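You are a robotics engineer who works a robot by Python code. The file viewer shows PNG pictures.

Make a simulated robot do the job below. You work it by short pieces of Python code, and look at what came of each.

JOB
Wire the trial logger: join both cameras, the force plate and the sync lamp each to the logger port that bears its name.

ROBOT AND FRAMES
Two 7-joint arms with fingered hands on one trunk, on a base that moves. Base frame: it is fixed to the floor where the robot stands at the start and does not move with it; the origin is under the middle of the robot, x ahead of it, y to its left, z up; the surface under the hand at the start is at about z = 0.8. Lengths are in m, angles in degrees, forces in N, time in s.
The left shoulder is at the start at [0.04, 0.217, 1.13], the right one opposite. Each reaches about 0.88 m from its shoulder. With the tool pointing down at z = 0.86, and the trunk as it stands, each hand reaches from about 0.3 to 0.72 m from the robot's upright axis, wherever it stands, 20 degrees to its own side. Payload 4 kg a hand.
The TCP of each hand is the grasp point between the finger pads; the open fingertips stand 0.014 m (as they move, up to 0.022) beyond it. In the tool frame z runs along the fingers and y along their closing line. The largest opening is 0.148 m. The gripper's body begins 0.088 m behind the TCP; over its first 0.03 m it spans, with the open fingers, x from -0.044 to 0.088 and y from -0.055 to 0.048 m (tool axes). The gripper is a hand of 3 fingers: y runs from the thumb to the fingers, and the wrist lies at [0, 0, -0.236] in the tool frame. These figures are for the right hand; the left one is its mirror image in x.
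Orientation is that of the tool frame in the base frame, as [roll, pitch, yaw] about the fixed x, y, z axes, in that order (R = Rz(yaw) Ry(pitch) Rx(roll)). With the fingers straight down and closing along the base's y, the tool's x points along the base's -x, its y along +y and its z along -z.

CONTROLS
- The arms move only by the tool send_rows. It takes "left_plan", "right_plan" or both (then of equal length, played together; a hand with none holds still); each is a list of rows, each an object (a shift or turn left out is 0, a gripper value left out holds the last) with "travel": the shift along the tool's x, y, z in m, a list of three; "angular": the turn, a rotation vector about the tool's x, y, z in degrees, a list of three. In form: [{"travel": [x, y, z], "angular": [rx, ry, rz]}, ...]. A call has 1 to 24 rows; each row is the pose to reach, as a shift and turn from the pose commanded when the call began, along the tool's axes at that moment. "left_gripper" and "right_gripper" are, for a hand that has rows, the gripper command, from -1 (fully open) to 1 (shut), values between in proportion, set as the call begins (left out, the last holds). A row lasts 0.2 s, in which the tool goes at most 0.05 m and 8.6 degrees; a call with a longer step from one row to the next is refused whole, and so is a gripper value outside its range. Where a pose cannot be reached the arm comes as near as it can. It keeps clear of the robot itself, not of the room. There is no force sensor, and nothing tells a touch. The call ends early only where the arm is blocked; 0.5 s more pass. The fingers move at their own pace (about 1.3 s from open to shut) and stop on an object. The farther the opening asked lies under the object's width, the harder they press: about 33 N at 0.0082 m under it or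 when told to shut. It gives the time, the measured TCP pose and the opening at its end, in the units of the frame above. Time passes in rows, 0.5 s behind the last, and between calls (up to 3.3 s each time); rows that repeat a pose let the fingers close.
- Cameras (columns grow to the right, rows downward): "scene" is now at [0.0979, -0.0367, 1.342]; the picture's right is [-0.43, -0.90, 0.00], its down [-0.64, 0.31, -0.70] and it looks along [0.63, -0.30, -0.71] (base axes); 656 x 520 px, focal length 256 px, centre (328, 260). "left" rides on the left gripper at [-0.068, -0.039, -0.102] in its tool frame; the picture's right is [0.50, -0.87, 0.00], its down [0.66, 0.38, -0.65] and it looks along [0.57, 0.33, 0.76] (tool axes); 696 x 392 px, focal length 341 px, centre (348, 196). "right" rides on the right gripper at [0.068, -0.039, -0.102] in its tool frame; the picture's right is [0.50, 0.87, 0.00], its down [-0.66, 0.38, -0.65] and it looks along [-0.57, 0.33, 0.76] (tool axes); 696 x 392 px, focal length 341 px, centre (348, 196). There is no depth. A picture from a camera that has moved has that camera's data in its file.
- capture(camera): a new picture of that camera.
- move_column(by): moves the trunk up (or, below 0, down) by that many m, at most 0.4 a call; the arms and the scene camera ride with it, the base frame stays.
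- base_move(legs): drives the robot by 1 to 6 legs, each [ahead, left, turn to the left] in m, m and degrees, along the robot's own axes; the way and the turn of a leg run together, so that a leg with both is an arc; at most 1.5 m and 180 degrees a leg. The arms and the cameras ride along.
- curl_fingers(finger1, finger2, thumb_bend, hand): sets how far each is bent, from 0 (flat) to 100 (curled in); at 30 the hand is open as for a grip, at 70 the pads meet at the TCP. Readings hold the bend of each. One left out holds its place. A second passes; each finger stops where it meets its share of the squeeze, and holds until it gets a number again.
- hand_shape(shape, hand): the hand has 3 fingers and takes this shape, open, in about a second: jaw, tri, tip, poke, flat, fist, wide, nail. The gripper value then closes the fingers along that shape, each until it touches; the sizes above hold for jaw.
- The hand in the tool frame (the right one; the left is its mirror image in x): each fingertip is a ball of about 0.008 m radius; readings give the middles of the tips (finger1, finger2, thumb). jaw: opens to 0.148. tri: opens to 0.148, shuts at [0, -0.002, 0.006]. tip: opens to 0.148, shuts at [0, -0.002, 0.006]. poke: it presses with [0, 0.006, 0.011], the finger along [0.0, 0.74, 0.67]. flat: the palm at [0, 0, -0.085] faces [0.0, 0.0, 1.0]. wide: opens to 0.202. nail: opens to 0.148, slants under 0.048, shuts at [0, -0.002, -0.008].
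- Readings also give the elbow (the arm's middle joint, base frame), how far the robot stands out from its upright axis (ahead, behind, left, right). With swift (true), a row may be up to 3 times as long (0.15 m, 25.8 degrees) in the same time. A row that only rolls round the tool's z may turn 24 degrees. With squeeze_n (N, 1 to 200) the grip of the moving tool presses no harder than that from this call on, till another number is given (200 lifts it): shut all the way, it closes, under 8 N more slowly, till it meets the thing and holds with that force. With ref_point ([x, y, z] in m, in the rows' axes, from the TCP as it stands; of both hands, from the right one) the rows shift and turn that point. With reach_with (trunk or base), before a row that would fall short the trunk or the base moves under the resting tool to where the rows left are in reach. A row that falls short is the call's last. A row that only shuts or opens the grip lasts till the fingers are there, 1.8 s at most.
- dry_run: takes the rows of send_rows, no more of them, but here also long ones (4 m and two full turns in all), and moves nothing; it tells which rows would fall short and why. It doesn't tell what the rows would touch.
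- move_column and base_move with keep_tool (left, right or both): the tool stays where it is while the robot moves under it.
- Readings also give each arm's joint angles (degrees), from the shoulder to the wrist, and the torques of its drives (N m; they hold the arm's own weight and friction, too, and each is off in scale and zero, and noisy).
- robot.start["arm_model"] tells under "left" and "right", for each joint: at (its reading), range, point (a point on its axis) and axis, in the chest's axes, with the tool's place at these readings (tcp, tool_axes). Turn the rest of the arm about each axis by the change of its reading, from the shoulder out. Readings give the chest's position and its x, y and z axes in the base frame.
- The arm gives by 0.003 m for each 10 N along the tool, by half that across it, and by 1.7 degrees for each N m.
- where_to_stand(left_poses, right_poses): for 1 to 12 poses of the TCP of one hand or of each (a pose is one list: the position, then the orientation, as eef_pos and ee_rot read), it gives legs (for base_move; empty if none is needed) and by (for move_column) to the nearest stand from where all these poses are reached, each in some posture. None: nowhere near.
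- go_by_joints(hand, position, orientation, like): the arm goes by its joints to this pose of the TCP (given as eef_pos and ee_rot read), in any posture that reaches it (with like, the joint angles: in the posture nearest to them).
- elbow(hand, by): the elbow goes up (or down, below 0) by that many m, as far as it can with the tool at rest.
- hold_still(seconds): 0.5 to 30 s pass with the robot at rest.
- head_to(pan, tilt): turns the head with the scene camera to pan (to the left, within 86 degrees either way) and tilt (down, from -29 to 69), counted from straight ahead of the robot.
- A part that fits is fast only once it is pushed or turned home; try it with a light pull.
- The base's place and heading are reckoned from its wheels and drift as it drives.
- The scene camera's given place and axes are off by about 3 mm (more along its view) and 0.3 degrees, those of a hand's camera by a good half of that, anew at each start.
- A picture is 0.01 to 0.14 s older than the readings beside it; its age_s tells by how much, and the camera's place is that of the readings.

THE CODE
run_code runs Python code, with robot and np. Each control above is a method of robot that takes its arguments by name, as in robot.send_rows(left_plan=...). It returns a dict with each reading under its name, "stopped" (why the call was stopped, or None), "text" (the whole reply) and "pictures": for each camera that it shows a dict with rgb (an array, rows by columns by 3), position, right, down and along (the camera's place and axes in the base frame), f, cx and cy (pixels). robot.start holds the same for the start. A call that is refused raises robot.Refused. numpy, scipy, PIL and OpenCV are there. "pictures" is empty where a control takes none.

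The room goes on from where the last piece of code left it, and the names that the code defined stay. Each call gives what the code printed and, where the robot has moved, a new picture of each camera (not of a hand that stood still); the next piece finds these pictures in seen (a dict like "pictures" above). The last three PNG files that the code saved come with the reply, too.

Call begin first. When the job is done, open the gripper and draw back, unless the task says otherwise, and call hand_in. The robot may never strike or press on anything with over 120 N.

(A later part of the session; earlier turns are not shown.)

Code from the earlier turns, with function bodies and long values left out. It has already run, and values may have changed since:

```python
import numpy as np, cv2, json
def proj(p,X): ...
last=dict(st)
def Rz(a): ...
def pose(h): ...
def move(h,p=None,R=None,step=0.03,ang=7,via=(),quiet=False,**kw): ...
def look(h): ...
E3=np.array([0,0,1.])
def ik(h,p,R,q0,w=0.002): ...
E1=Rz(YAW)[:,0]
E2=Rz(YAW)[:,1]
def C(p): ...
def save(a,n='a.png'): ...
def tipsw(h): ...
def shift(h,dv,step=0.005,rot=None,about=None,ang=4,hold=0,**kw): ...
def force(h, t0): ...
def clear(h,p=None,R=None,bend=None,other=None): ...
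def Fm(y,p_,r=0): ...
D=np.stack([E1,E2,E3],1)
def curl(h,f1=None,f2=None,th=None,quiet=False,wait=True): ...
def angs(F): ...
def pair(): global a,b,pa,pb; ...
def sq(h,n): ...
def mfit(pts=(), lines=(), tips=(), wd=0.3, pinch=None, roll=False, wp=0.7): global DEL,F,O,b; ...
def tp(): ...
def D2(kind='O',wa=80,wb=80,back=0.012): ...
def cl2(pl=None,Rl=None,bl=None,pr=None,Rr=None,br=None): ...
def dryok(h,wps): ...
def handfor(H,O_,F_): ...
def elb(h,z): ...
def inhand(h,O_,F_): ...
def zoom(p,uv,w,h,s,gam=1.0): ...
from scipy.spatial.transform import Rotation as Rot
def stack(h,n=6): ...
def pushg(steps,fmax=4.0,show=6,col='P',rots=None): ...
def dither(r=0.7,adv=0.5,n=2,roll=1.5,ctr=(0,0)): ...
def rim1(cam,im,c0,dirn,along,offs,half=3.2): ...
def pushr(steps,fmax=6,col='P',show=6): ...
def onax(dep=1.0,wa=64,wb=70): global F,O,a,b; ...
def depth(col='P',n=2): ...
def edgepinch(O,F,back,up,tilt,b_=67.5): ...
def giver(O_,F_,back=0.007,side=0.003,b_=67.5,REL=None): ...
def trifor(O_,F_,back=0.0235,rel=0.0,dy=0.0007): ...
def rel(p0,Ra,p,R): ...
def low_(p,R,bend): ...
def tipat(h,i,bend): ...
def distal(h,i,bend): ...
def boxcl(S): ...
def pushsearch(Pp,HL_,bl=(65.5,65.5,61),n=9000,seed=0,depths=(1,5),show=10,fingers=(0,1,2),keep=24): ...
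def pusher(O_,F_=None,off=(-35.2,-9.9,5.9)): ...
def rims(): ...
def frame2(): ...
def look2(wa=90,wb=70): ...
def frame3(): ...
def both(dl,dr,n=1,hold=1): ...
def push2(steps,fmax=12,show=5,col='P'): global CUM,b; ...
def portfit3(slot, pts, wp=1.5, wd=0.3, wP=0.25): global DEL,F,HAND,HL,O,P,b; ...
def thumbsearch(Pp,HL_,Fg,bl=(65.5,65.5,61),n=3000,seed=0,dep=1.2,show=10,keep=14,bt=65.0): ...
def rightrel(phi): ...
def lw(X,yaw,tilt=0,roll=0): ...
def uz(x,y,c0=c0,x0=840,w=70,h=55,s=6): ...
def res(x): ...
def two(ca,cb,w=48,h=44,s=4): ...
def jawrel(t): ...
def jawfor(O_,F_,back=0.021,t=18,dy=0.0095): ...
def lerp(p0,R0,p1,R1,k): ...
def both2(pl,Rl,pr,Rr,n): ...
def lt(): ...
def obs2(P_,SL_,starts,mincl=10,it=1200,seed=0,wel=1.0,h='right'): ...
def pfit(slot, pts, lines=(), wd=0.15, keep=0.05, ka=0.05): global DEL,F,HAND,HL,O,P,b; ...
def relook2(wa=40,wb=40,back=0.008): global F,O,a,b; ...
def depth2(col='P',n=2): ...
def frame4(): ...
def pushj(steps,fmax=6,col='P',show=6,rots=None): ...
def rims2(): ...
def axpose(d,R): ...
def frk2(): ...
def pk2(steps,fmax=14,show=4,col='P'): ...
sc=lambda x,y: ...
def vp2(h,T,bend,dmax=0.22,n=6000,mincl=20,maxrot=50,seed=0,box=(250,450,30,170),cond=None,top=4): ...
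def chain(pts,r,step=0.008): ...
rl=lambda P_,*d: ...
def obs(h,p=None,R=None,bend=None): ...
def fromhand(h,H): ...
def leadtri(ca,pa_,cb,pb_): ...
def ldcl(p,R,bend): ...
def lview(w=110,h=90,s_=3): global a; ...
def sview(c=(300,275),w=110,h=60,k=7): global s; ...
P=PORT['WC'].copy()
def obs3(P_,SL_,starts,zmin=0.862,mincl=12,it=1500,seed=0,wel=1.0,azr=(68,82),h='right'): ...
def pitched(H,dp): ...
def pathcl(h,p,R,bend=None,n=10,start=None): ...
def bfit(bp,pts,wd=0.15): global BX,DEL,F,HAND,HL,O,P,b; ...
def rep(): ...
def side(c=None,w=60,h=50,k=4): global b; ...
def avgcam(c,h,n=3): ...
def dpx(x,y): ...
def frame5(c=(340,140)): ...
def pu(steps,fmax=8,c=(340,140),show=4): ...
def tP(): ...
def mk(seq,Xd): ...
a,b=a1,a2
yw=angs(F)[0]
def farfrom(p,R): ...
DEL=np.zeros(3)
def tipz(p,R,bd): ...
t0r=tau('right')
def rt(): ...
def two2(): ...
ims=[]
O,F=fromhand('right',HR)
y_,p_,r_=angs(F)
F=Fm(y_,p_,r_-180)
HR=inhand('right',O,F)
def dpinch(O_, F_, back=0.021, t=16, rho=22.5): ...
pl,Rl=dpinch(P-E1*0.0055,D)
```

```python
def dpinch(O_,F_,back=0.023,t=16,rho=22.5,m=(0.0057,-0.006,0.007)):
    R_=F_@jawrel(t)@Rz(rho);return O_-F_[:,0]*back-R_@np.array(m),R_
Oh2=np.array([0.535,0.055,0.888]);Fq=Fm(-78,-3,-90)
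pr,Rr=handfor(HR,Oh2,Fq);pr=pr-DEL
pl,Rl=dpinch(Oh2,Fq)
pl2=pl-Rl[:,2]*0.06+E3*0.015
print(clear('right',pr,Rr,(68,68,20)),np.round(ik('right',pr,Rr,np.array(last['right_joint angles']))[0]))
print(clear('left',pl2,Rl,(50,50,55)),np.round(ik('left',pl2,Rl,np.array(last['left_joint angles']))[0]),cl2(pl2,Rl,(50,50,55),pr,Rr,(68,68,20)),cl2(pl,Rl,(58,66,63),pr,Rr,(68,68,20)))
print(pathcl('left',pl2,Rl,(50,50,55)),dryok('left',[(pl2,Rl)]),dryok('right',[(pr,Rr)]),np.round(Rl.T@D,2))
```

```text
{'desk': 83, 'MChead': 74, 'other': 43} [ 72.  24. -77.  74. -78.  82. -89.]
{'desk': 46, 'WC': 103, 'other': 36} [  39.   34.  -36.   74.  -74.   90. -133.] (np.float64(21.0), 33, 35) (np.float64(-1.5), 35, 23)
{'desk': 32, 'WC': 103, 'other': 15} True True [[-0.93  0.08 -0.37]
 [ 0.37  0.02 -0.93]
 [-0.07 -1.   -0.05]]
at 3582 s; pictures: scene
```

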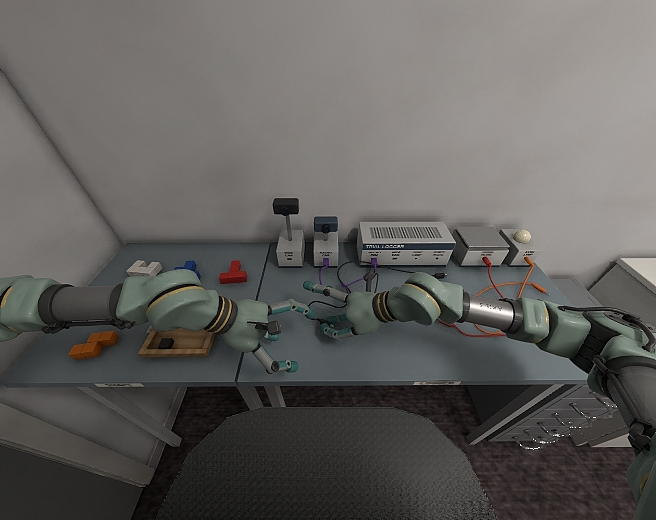

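```python
curl('left',50,50,50);sq('left',16)
pl2=pl-Rl[:,2]*0.075+E3*0.02
p0_,R0_=pose('left')
move('left',pl2,Rl,step=0.012,ang=4,via=[(p0_+E3*0.03+E2*0.02,R0_)]);print(last['left_elbow'],clear('left'))
if last['left_elbow'][2]<0.95: elb('left',0.97)
p0_,R0_=pose('right')
move('right',pr,Rr,step=0.008,ang=2,via=[(p0_+E3*0.025,R0_)])
pair();O,F=fromhand('right',HR);tp();D2('U',96,96,back=0.012);print(last['right_bend'],last['right_fingertips'],DEL)
save(sview((300,290),100,60,8),'s.png')
```

```text
bend [50.0, 50.0, 50.0] tips [[-38.6, 22.4, 5.8], [39.3, 23.6, 5.6], [0.0, -45.4, 6.6]]
left at [0.5531 0.1552 0.909 ] err mm [ 0.4 -2.4 -0.9] deg [ 0.2  0.3 -0.4] q [59.9, 46.0, -78.5, 74.9, -35.3, 76.8, -148.7]
[0.3535, 0.515, 1.0082] {'desk': 52, 'WC': 103, 'other': 52}
right at [0.5326 0.063  0.905 ] err mm [-2.1 -1.5  0.2] deg [0.4 0.1 0.3] q [73.1, 25.5, -78.5, 76.3, -76.0, 80.5, -88.9]
right tips [[-13.8, -1.7, 10.6], [-13.3, -2.3, -10.5], [-70.9, -92.6, 8.8]] 
left tips [[-81.9, -8.8, 73.3], [-102.5, 22.0, 4.7], [-98.9, -56.8, 14.2]]
[68.0, 66.0, 30.0] [[0.0089, 0.0057, 0.0071], [-0.0121, 0.0065, 0.0093], [0.0007, -0.1009, -0.0032]] [ 0.0021  0.0012 -0.0047]
at 3598 s; pictures: scene, right, left, a.png, s.png
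```

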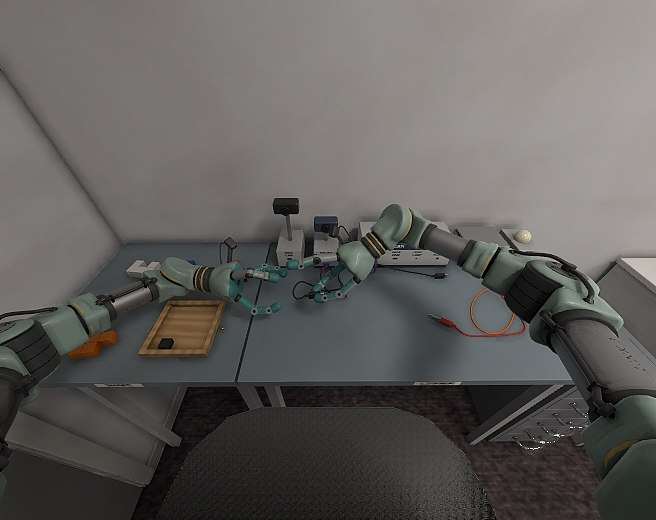

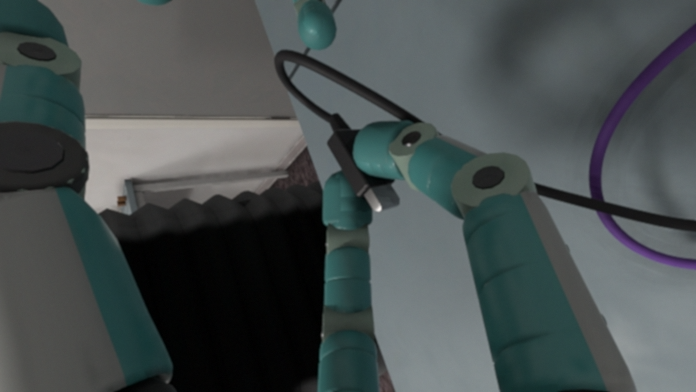

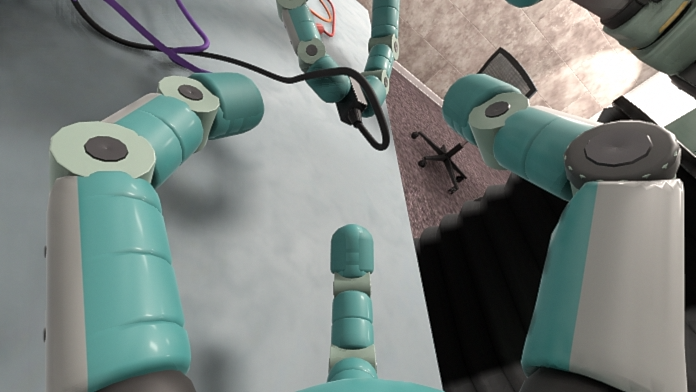

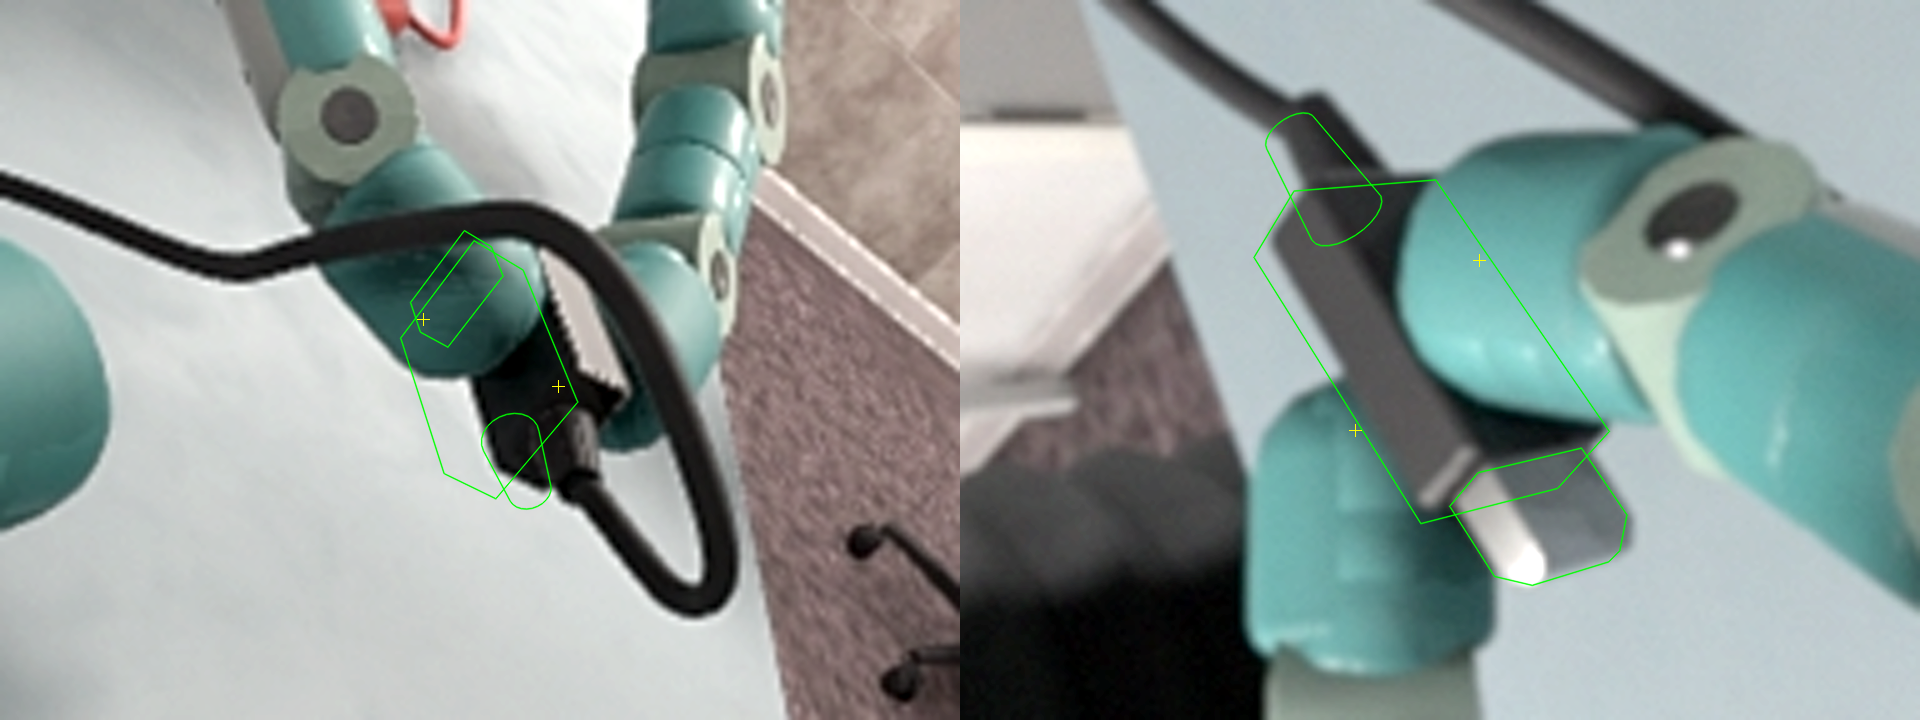

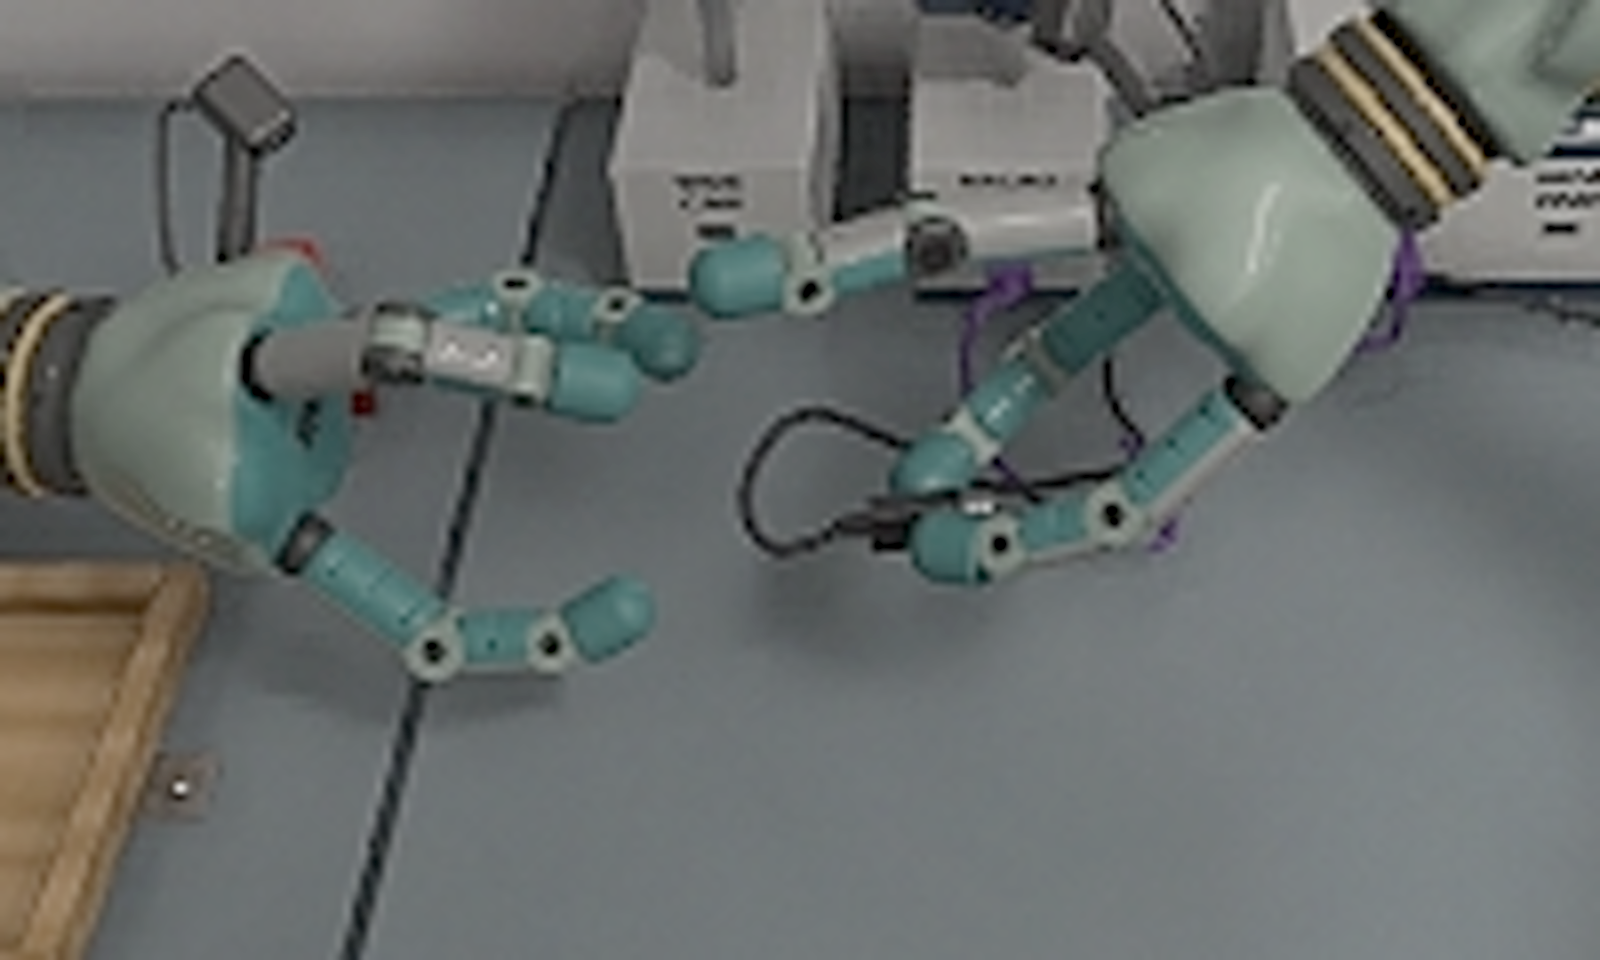

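```python
mfit([(628,392,(-28,-7.7,-3.7)),(577,372,(-28,-7.7,3.7)),(492,462,(-28,7.7,3.7)),(540,488,(-28,7.7,-3.7),0.6),(580,485,(-38,0,0),0.6),
      (1422,502,(0,-7.7,-3.7)),(1472,442,(0,-7.7,3.7)),(1268,240,(-28,-7.7,-3.7)),(1308,103,(-38,0,0),0.5),(1527,585,(9.5,-5,0)),(1608,428,(0,7.7,3.7),0.7),(1432,172,(-28,7.7,3.7),0.5)],roll=True,pinch='right')
HR=inhand('right',O,F);print(DEL)
LD=leadtri(a,[(357,122),(370,138),(380,147),(386,138),(382,118),(368,90),(350,72),(320,73),(290,81),(240,63),(160,48),(100,35),(50,0)],b,[(335,120),(310,103),(288,85),(279,66),(288,54),(320,67),(360,90),(412,118),(540,188),(600,207),(690,225)])
LDs=chain(LD,0.002,0.002)
pl,Rl=dpinch(O,F,back=0.024)
for k in (0.06,0.045,0.03,0.02,0.01,0):
    print(k,ldcl(pl-Rl[:,2]*k,Rl,(50,55,55)),ldcl(pl-Rl[:,2]*k,Rl,(40,50,58)),cl2(pl-Rl[:,2]*k,Rl,(40,55,55)))
for bd in ((45,60,58),(45,64,61),(45,66.5,63),(45,67,64.6)): print(bd,ldcl(pl,Rl,bd),cl2(pl,Rl,bd))
```

```text
d [-5.7  1.9  4.5] dO [-3.   1.6  6.7] ypr [-77.6  -0.1 -91.1] res [-0.7  0.6 -0.2 -0.6  0.6  0.1  0.3 -0.3 -0.3  0.2 -0.4  0.9 -0.6  1.3 -0.6 -1.1 -0.3  1.5  0.7 -1.8  0.2  0.1  1.3 -0.  -0.4]
right tips [[-14.3, -0.4, 8.1], [-13.8, -0.6, -13.0], [-66.0, -94.5, 4.7]] 
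left tips [[-79.0, -8.2, 76.2], [-101.6, 22.5, 8.3], [-93.4, -56.1, 16.3]]
[-0.0035  0.003  -0.0002]
[-36.7  -0.5   0.4] 0.0
[-52.4  -3.3  -4.6] 0.1
[-60.6 -12.1  -2.3] 0.0
[-65.9 -16.2   2.9] 0.0
[-68.2 -12.7   7.8] 0.0
[-35.7 -21.7  25.6] 0.1
[-23.9 -11.6  26.9] 0.2
[-9.5  3.4 28.4] 0.2
[30.6 34.4 35. ] 0.4
[45.6 44.4 42.4] 0.6
[63.6 59.1 54.6] 0.3
0.06 [np.float64(46.8), np.float64(36.1), np.float64(11.4)] [np.float64(60.6), np.float64(43.2), np.float64(7.9)] (np.float64(45.5), 31, 35)
0.045 [np.float64(38.6), np.float64(28.2), np.float64(2.3)] [np.float64(51.1), np.float64(35.3), np.float64(-1.6)] (np.float64(38.1), 31, 35)
0.03 [np.float64(28.3), np.float64(23.2), np.float64(4.5)] [np.float64(41.8), np.float64(31.3), np.float64(0.5)] (np.float64(31.7), 35, 11)
0.02 [np.float64(21.6), np.float64(22.0), np.float64(9.4)] [np.float64(36.1), np.float64(30.7), np.float64(5.3)] (np.float64(24.6), 35, 11)
0.01 [np.float64(15.4), np.float64(21.8), np.float64(14.6)] [np.float64(31.0), np.float64(30.9), np.float64(11.1)] (np.float64(18.7), 35, 11)
0 [np.float64(10.0), np.float64(23.6), np.float64(19.0)] [np.float64(26.4), np.float64(32.4), np.float64(14.2)] (np.float64(12.8), 35, 23)
(45, 60, 58) [np.float64(18.2), np.float64(15.5), np.float64(14.2)] (np.float64(8.9), 35, 23)
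(45, 64, 61) [np.float64(18.2), np.float64(9.7), np.float64(9.7)] (np.float64(4.4), 35, 11)
(45, 66.5, 63) [np.float64(18.2), np.float64(6.5), np.float64(7.0)] (np.float64(1.1), 35, 11)
(45, 67, 64.6) [np.float64(18.2), np.float64(5.8), np.float64(5.1)] (np.float64(-1.4), 35, 11)
at 3598 s; pictures: none, as the robot has not moved
```

```python
for k in (0.06,0.045,0.03,0.015,0): print(k,ldcl(pl-Rl[:,2]*k,Rl,(43,52,47)),cl2(pl-Rl[:,2]*k,Rl,(43,52,47)))
curl('left',43,52,47)
move('left',pl,Rl,step=0.006,via=[(pl-Rl[:,2]*0.06+E3*0.005,Rl)])
curl('left',None,61,58)
pair();O,F=fromhand('right',HR);tp();D2('U',80,96,back=0.018);print(clear('left'))
```

```text
0.06 [np.float64(56.6), np.float64(40.7), np.float64(21.6)] (np.float64(36.2), 34, 35)
0.045 [np.float64(47.2), np.float64(32.3), np.float64(15.8)] (np.float64(29.8), 32, 35)
0.03 [np.float64(37.5), np.float64(28.0), np.float64(17.3)] (np.float64(24.5), 31, 35)
0.015 [np.float64(28.8), np.float64(27.1), np.float64(24.1)] (np.float64(23.4), 30, 35)
0 [np.float64(21.4), np.float64(28.8), np.float64(25.7)] (np.float64(18.3), 11, 6)
bend [43.0, 52.0, 47.0] tips [[-49.9, 29.3, 5.8], [35.3, 21.1, 5.8], [0.5, -50.3, 5.7]]
left at [0.5343 0.0854 0.8924] err mm [-1.1  0.9  1. ] deg [ 0.2 -0.   0.4] q [55.0, 40.3, -77.0, 79.4, -31.0, 64.6, -147.4]
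bend [43.0, 61.0, 58.0] tips [[-49.9, 29.3, 5.8], [22.0, 12.7, 5.9], [-0.5, -31.6, 5.8]]
right tips [[-14.3, -0.4, 8.1], [-13.8, -0.6, -13.0], [-66.0, -94.5, 4.7]] 
left tips [[-8.7, 10.6, 62.1], [-28.2, 22.8, -8.0], [-27.1, -26.8, -4.3]]
{'desk': 35, 'WC': 109, 'other': 11}
at 3606 s; pictures: scene, left, a.png
```

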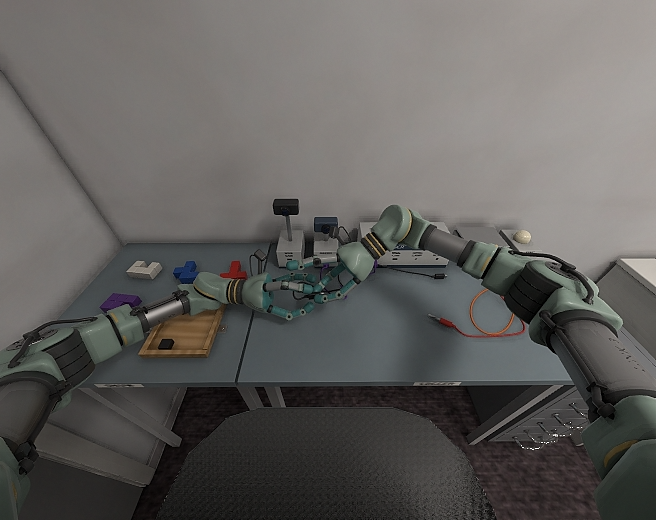

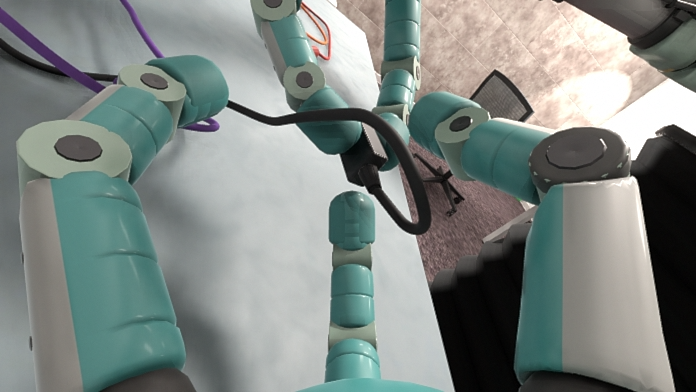

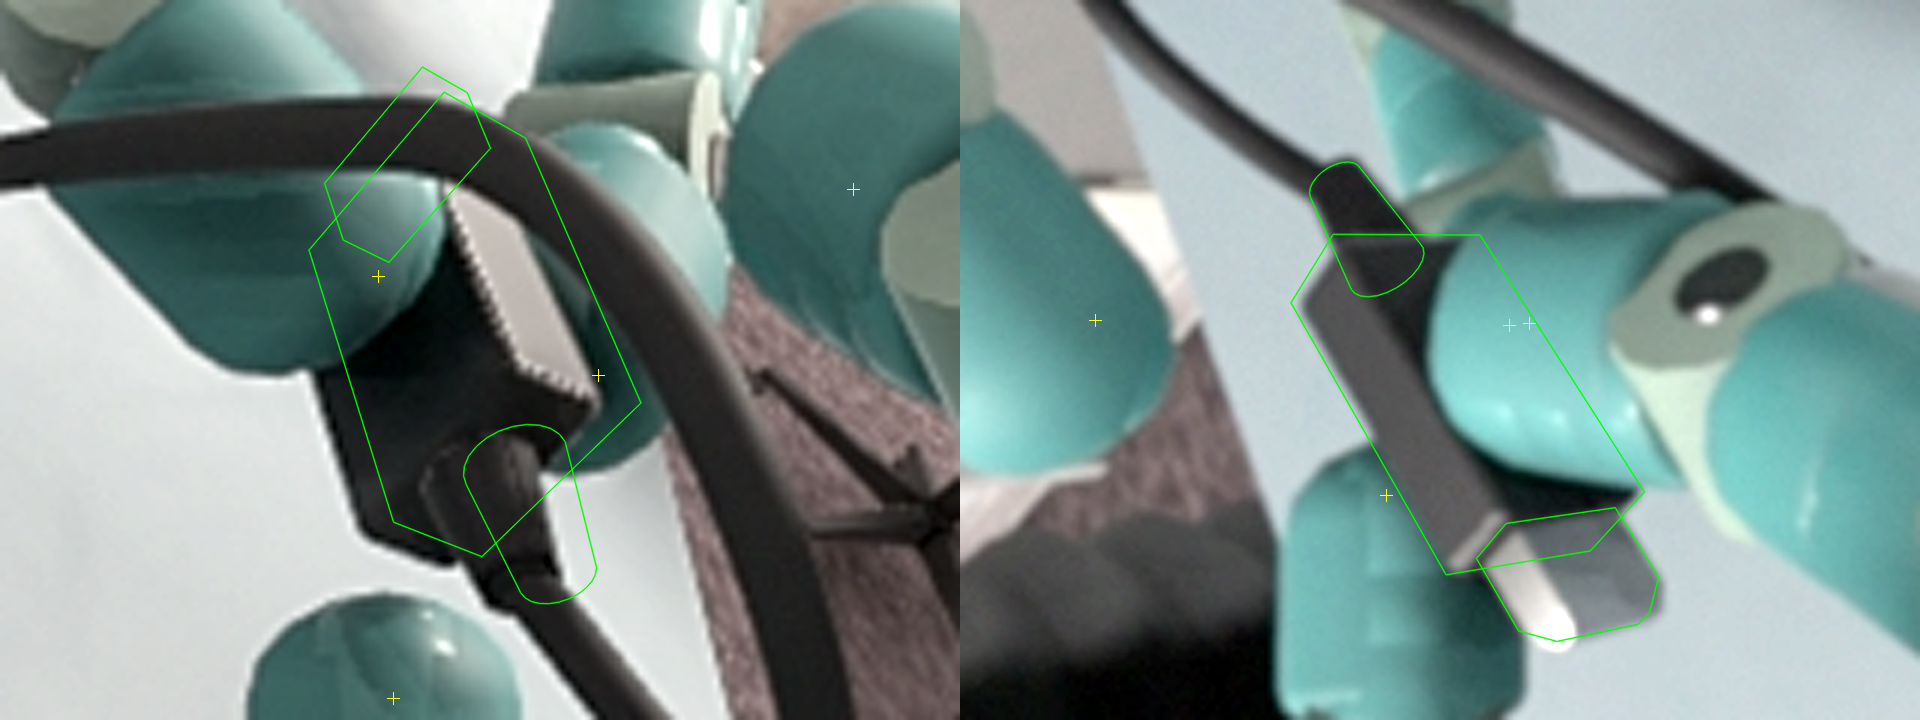

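```python
mfit([(601,402,(-28,-7.7,-3.7)),(520,367,(-28,-7.7,3.7)),(359,535,(-28,7.7,3.7)),(452,570,(-28,7.7,-3.7),0.7),(522,590,(-38,0,0),0.5),
      (1448,572,(0,-7.7,-3.7)),(1500,510,(0,-7.7,3.7)),(1296,303,(-28,-7.7,-3.7)),(1338,177,(-38,0,0),0.5),(1553,652,(9.5,-5,0)),(1645,492,(0,7.7,3.7),0.7)],
      lines=[(445,195,(-7.7,3.7)),(520,222,(-7.7,-3.7)),(312,375,(7.7,3.7))],roll=True,pinch='right')
HR=inhand('right',O,F)
pl,Rl=dpinch(O,F,back=0.0235);p0_,R0_=pose('left');print(np.round((pl-p0_)@F*1e3,1),np.round(Rot.from_matrix(Rl@R0_.T).as_rotvec(degrees=True)@F,1))
move('left',pl,Rl,step=0.002,ang=2,quiet=True)
curl('left',None,64.5,61.5)
pair();O,F=fromhand('right',HR);tp();D2('U',80,96,back=0.018)
```

```text
d [ 3.3  3.2 -0.6] dO [ 3.5  3.  -0.2] ypr [-78.   -0.3 -91.6] res [ 0.   1.3 -0.9  0.4  0.3 -0.7 -0.6 -0.8 -0.1 -0.2  0.2  0.3 -0.2  1.2 -0.6 -0.8 -0.5  0.4  1.4 -1.5 -0.9  0.6 -0.4 -0.4 -0.5 -0. ]
right tips [[-14.6, -0.0, 7.9], [-13.9, -0.0, -13.3], [-66.7, -93.8, 3.3]] 
left tips [[-6.5, 10.0, 58.3], [-25.4, 22.9, -11.9], [-24.6, -26.7, -8.6]]
[-1.   0.8  4.8] [-0.5  0.8  0.1]
bend [43.0, 64.0, 61.0] tips [[-49.9, 29.3, 5.8], [17.1, 9.7, 5.7], [0.1, -25.3, 5.7]]
right tips [[-14.6, -0.0, 7.9], [-13.9, -0.0, -13.3], [-66.7, -93.8, 3.3]] 
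left tips [[-6.5, 10.7, 63.1], [-26.1, 18.7, -3.4], [-25.5, -20.1, -1.5]]
at 3609 s; pictures: scene, left, a.png
```

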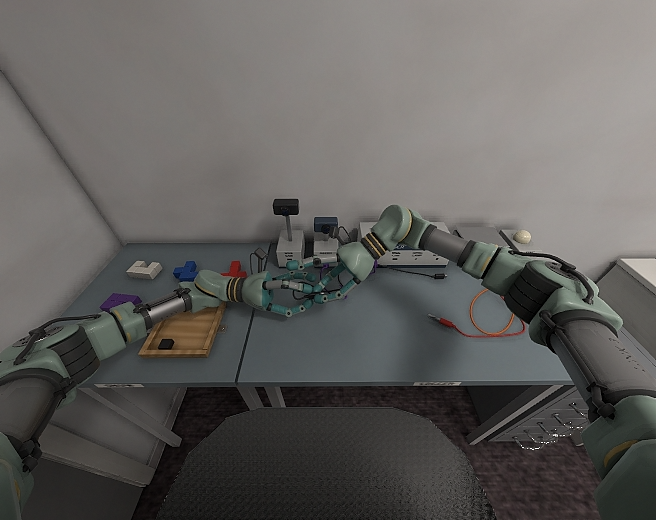

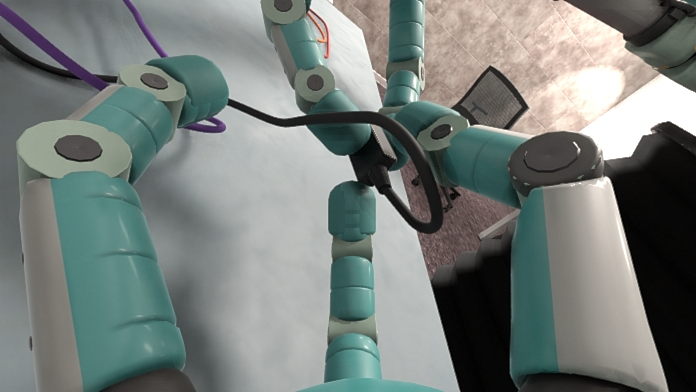

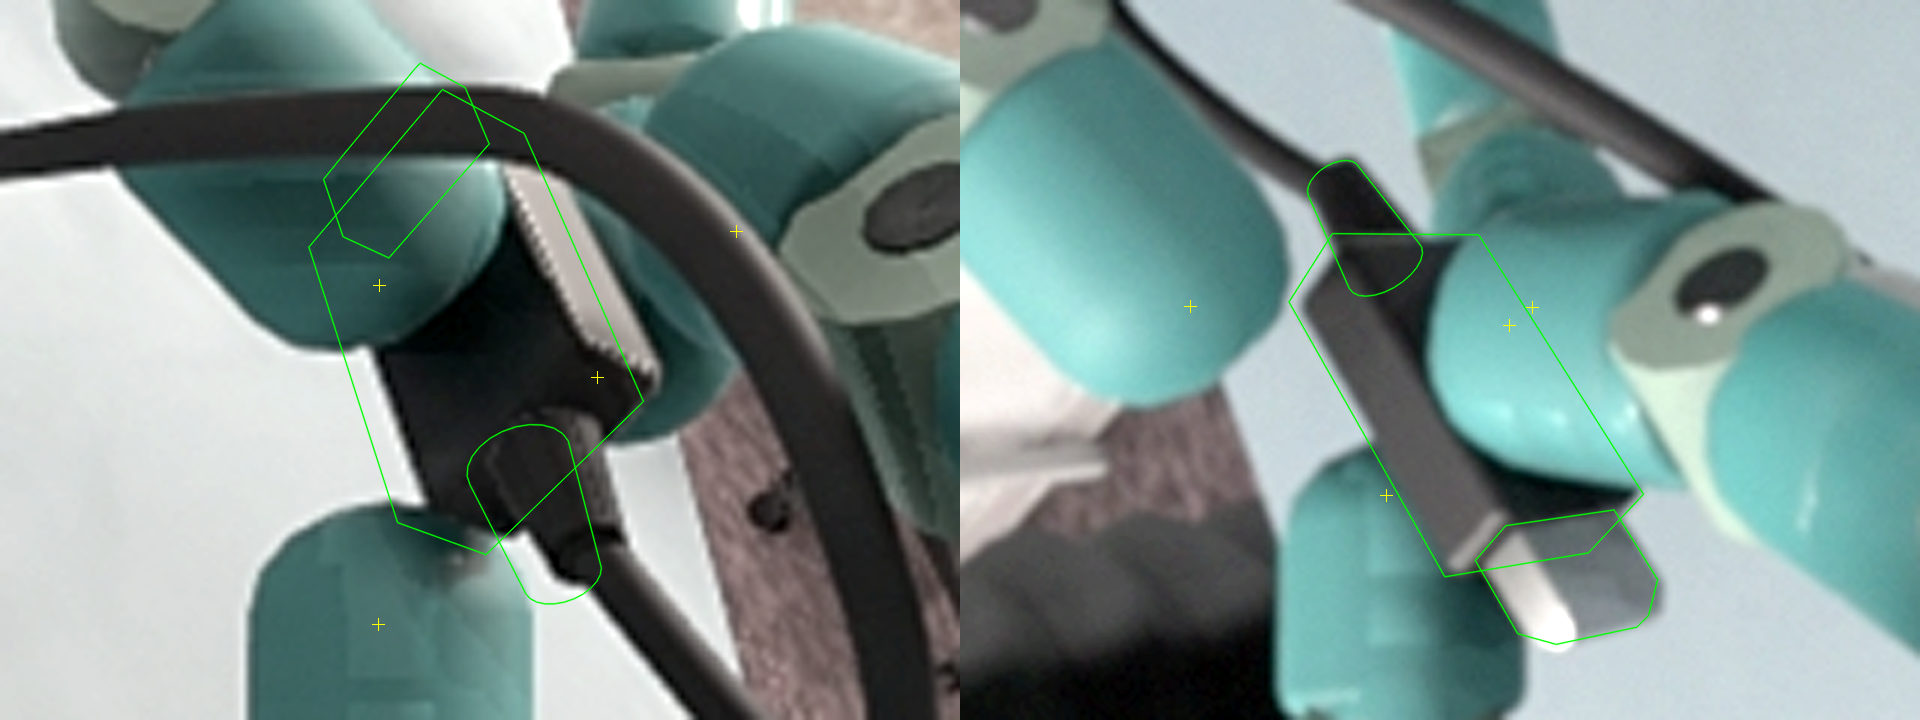

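```python
mfit([(662,380,(-28,-7.7,-3.7)),(582,342,(-28,-7.7,3.7)),(583,563,(-38,0,0),0.5),
      (1448,572,(0,-7.7,-3.7)),(1500,510,(0,-7.7,3.7)),(1298,303,(-28,-7.7,-3.7)),(1338,177,(-38,0,0),0.5),(1553,652,(9.5,-5,0)),(1645,492,(0,7.7,3.7),0.7)],
      lines=[(505,172,(-7.7,3.7)),(572,205,(-7.7,-3.7)),(375,352,(7.7,3.7)),(425,500,(7.7,3.7))],tips=[(1178,280,0.5),(385,250,0.3)],roll=True,pinch='right',wd=0.1)
print(DEL);D2('U',80,96,back=0.018)
```

```text
d [-1.2 -2.1  1.1] dO [-1.  -2.1  1.3] ypr [-77.3   0.2 -89.9] res [-1.   0.4 -0.6  0.3 -0.1 -0.9  0.1  0.4 -0.9  1.2 -0.9 -0.2 -0.4  0.7  1.1 -1.6 -0.8  0.3 -0.1 -0.7  0.1  0.2  2.1 -0.6  0.7  0.6 -0.1]
right tips [[-14.5, 0.2, 7.9], [-14.1, -0.4, -13.3], [-65.8, -94.2, 6.6]] 
left tips [[-7.9, 13.7, 64.1], [-28.3, 19.6, -2.4], [-27.3, -19.2, 0.7]]
[-0.0014  0.0042  0.0003]
at 3609 s; pictures: a.png
```

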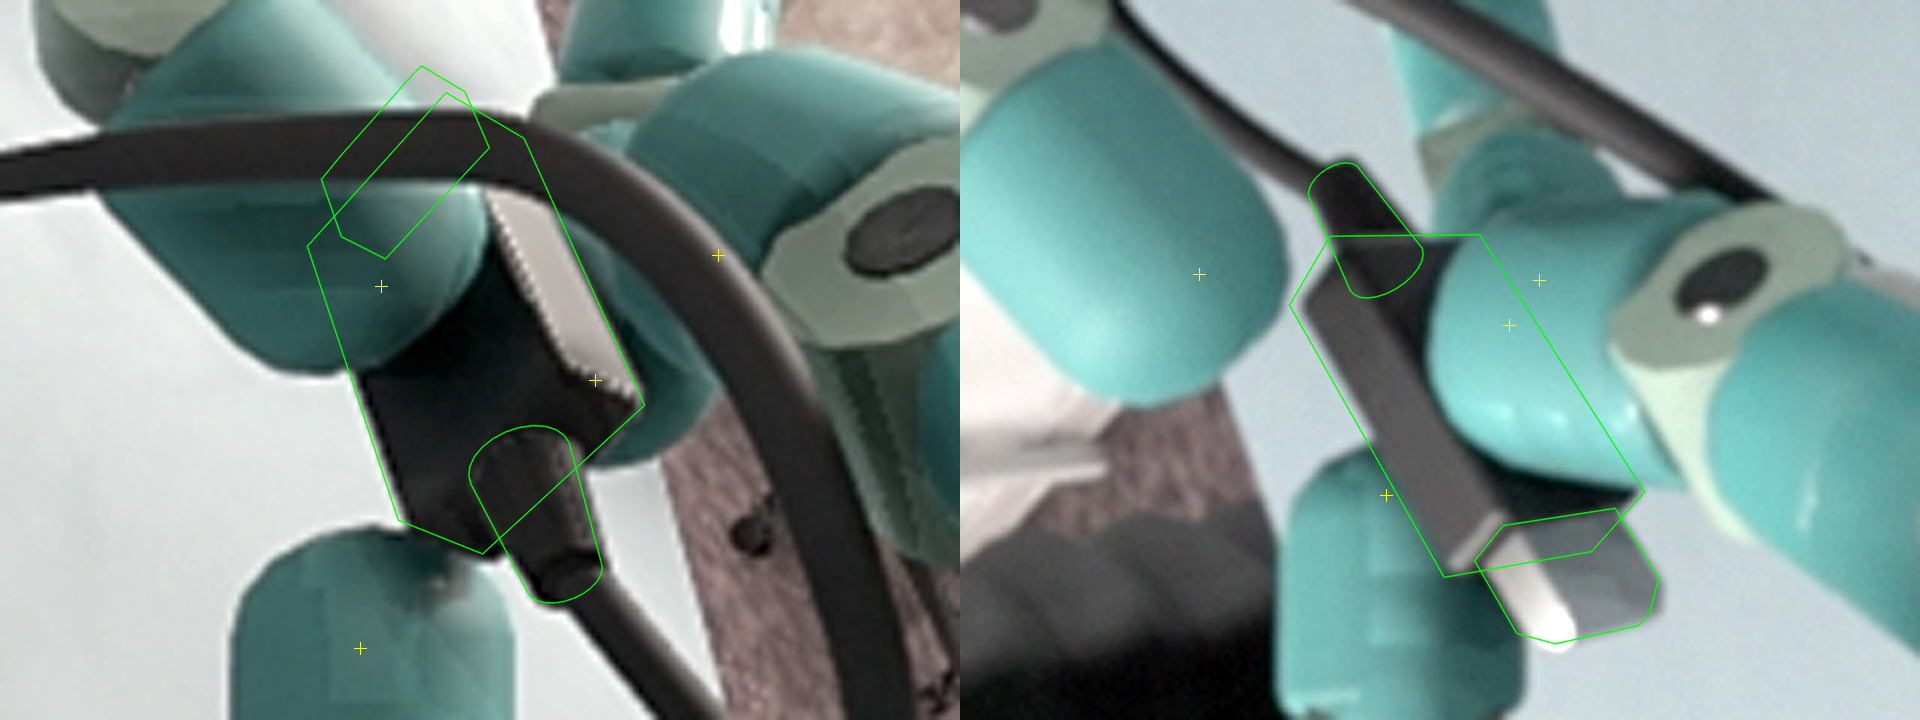

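```python
HR=inhand('right',O,F)
shift('left',F@np.array([0.0033,0,-0.0017]),step=0.0015);tp()
curl('left',None,66.3,63.3)
pair();O,F=fromhand('right',HR);tp();D2('U',80,96,back=0.018)
```

```text
right tips [[-14.4, 0.2, 7.7], [-14.0, -0.4, -13.4], [-65.7, -94.2, 6.5]] 
left tips [[-4.6, 13.0, 62.1], [-25.0, 18.8, -4.4], [-24.1, -19.9, -1.3]]
bend [43.0, 65.0, 63.0] tips [[-49.9, 29.3, 5.8], [15.0, 7.1, 7.1], [-0.3, -18.8, 7.0]]
right tips [[-13.2, -0.8, 8.0], [-14.1, -0.4, -13.3], [-65.8, -94.2, 6.6]] 
left tips [[-5.0, 13.3, 62.3], [-24.5, 16.5, -3.1], [-24.2, -16.1, 0.1]]
at 3613 s; pictures: scene, left, a.png
```

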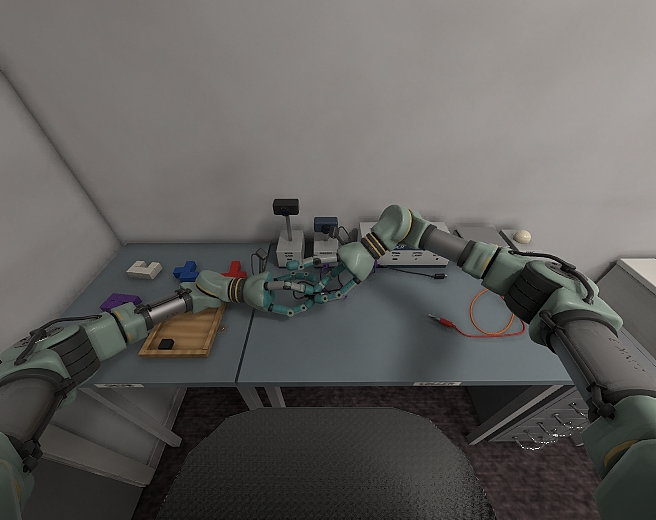

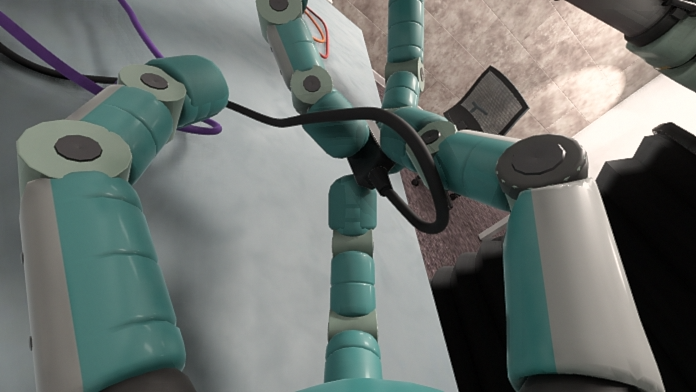

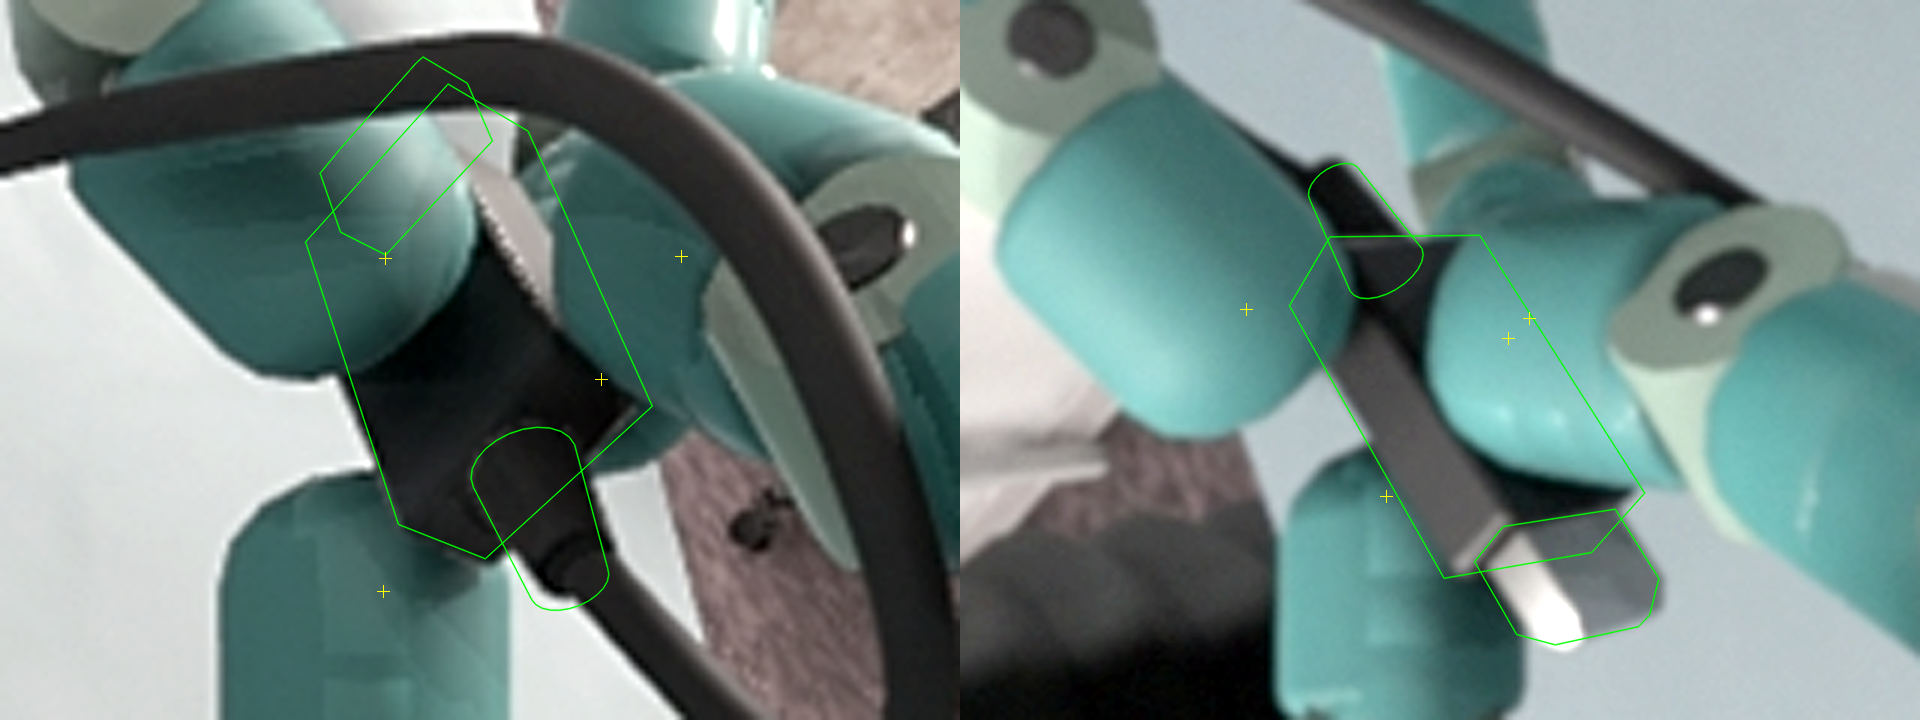

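```python
import time, inspect
pair();D2('U');tp()
print(last['left_bend'],last['right_bend'])
```

```text
right tips [[-13.3, -0.8, 8.1], [-14.2, -0.4, -13.1], [-65.9, -94.2, 6.8]] 
left tips [[-5.0, 13.3, 62.3], [-23.9, 16.4, 1.6], [-24.2, -16.1, 0.1]]
[43.0, 67.0, 63.0] [68.0, 66.0, 30.0]
at 3614 s; pictures: scene, a.png
```

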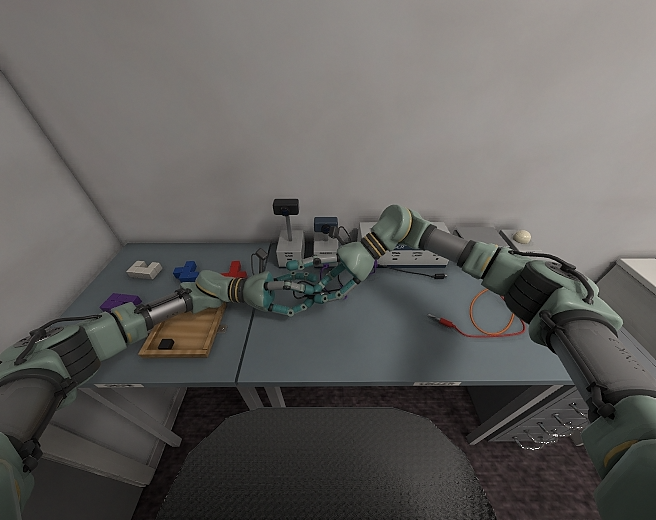

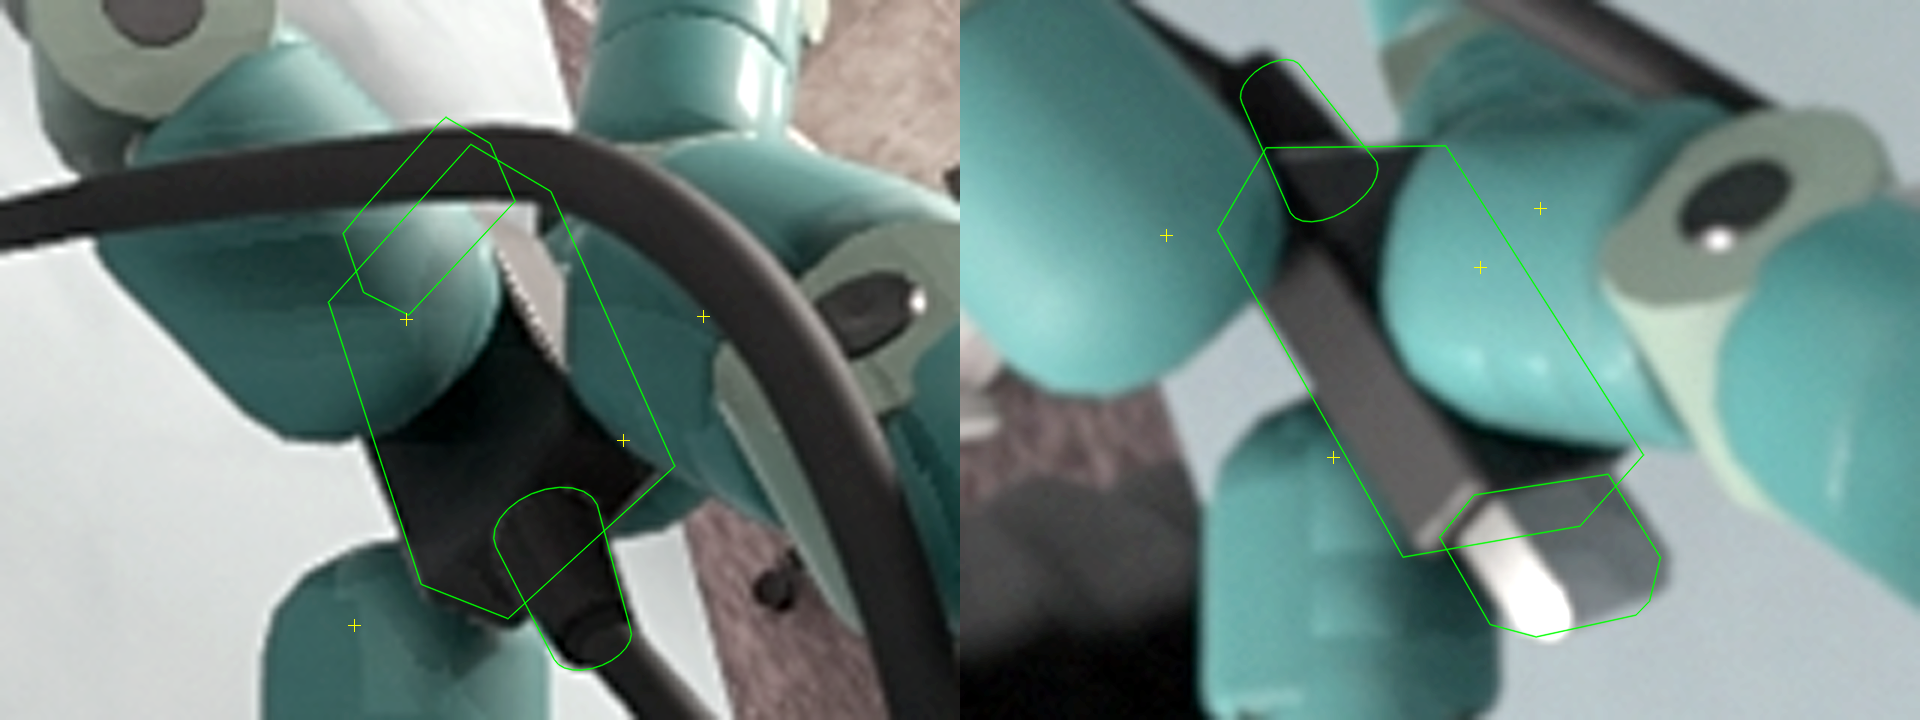

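```python
curl('left',None,69,65);tp()
curl('left',None,72,65.6);tp()
pair();D2('U')
```

```text
bend [43.0, 64.0, 65.0] tips [[-49.9, 29.3, 5.8], [11.6, 11.9, 8.7], [-0.2, -13.7, 4.4]]
right tips [[-13.1, -1.5, 10.8], [-11.2, -2.0, -11.0], [-64.0, -94.9, 6.7]] 
left tips [[-4.9, 13.1, 61.9], [-20.6, 19.0, 0.2], [-24.2, -9.1, 3.2]]
bend [43.0, 66.0, 65.0] tips [[-49.9, 29.3, 5.8], [10.7, 9.7, 7.9], [0.5, -16.0, 5.2]]
right tips [[-12.6, 2.0, 10.4], [-11.6, -3.2, -7.4], [-64.2, -94.9, 6.5]] 
left tips [[-4.4, 12.9, 62.4], [-20.9, 16.4, 0.9], [-23.4, -11.2, 2.0]]
at 3619 s; pictures: scene, right, left, a.png
```

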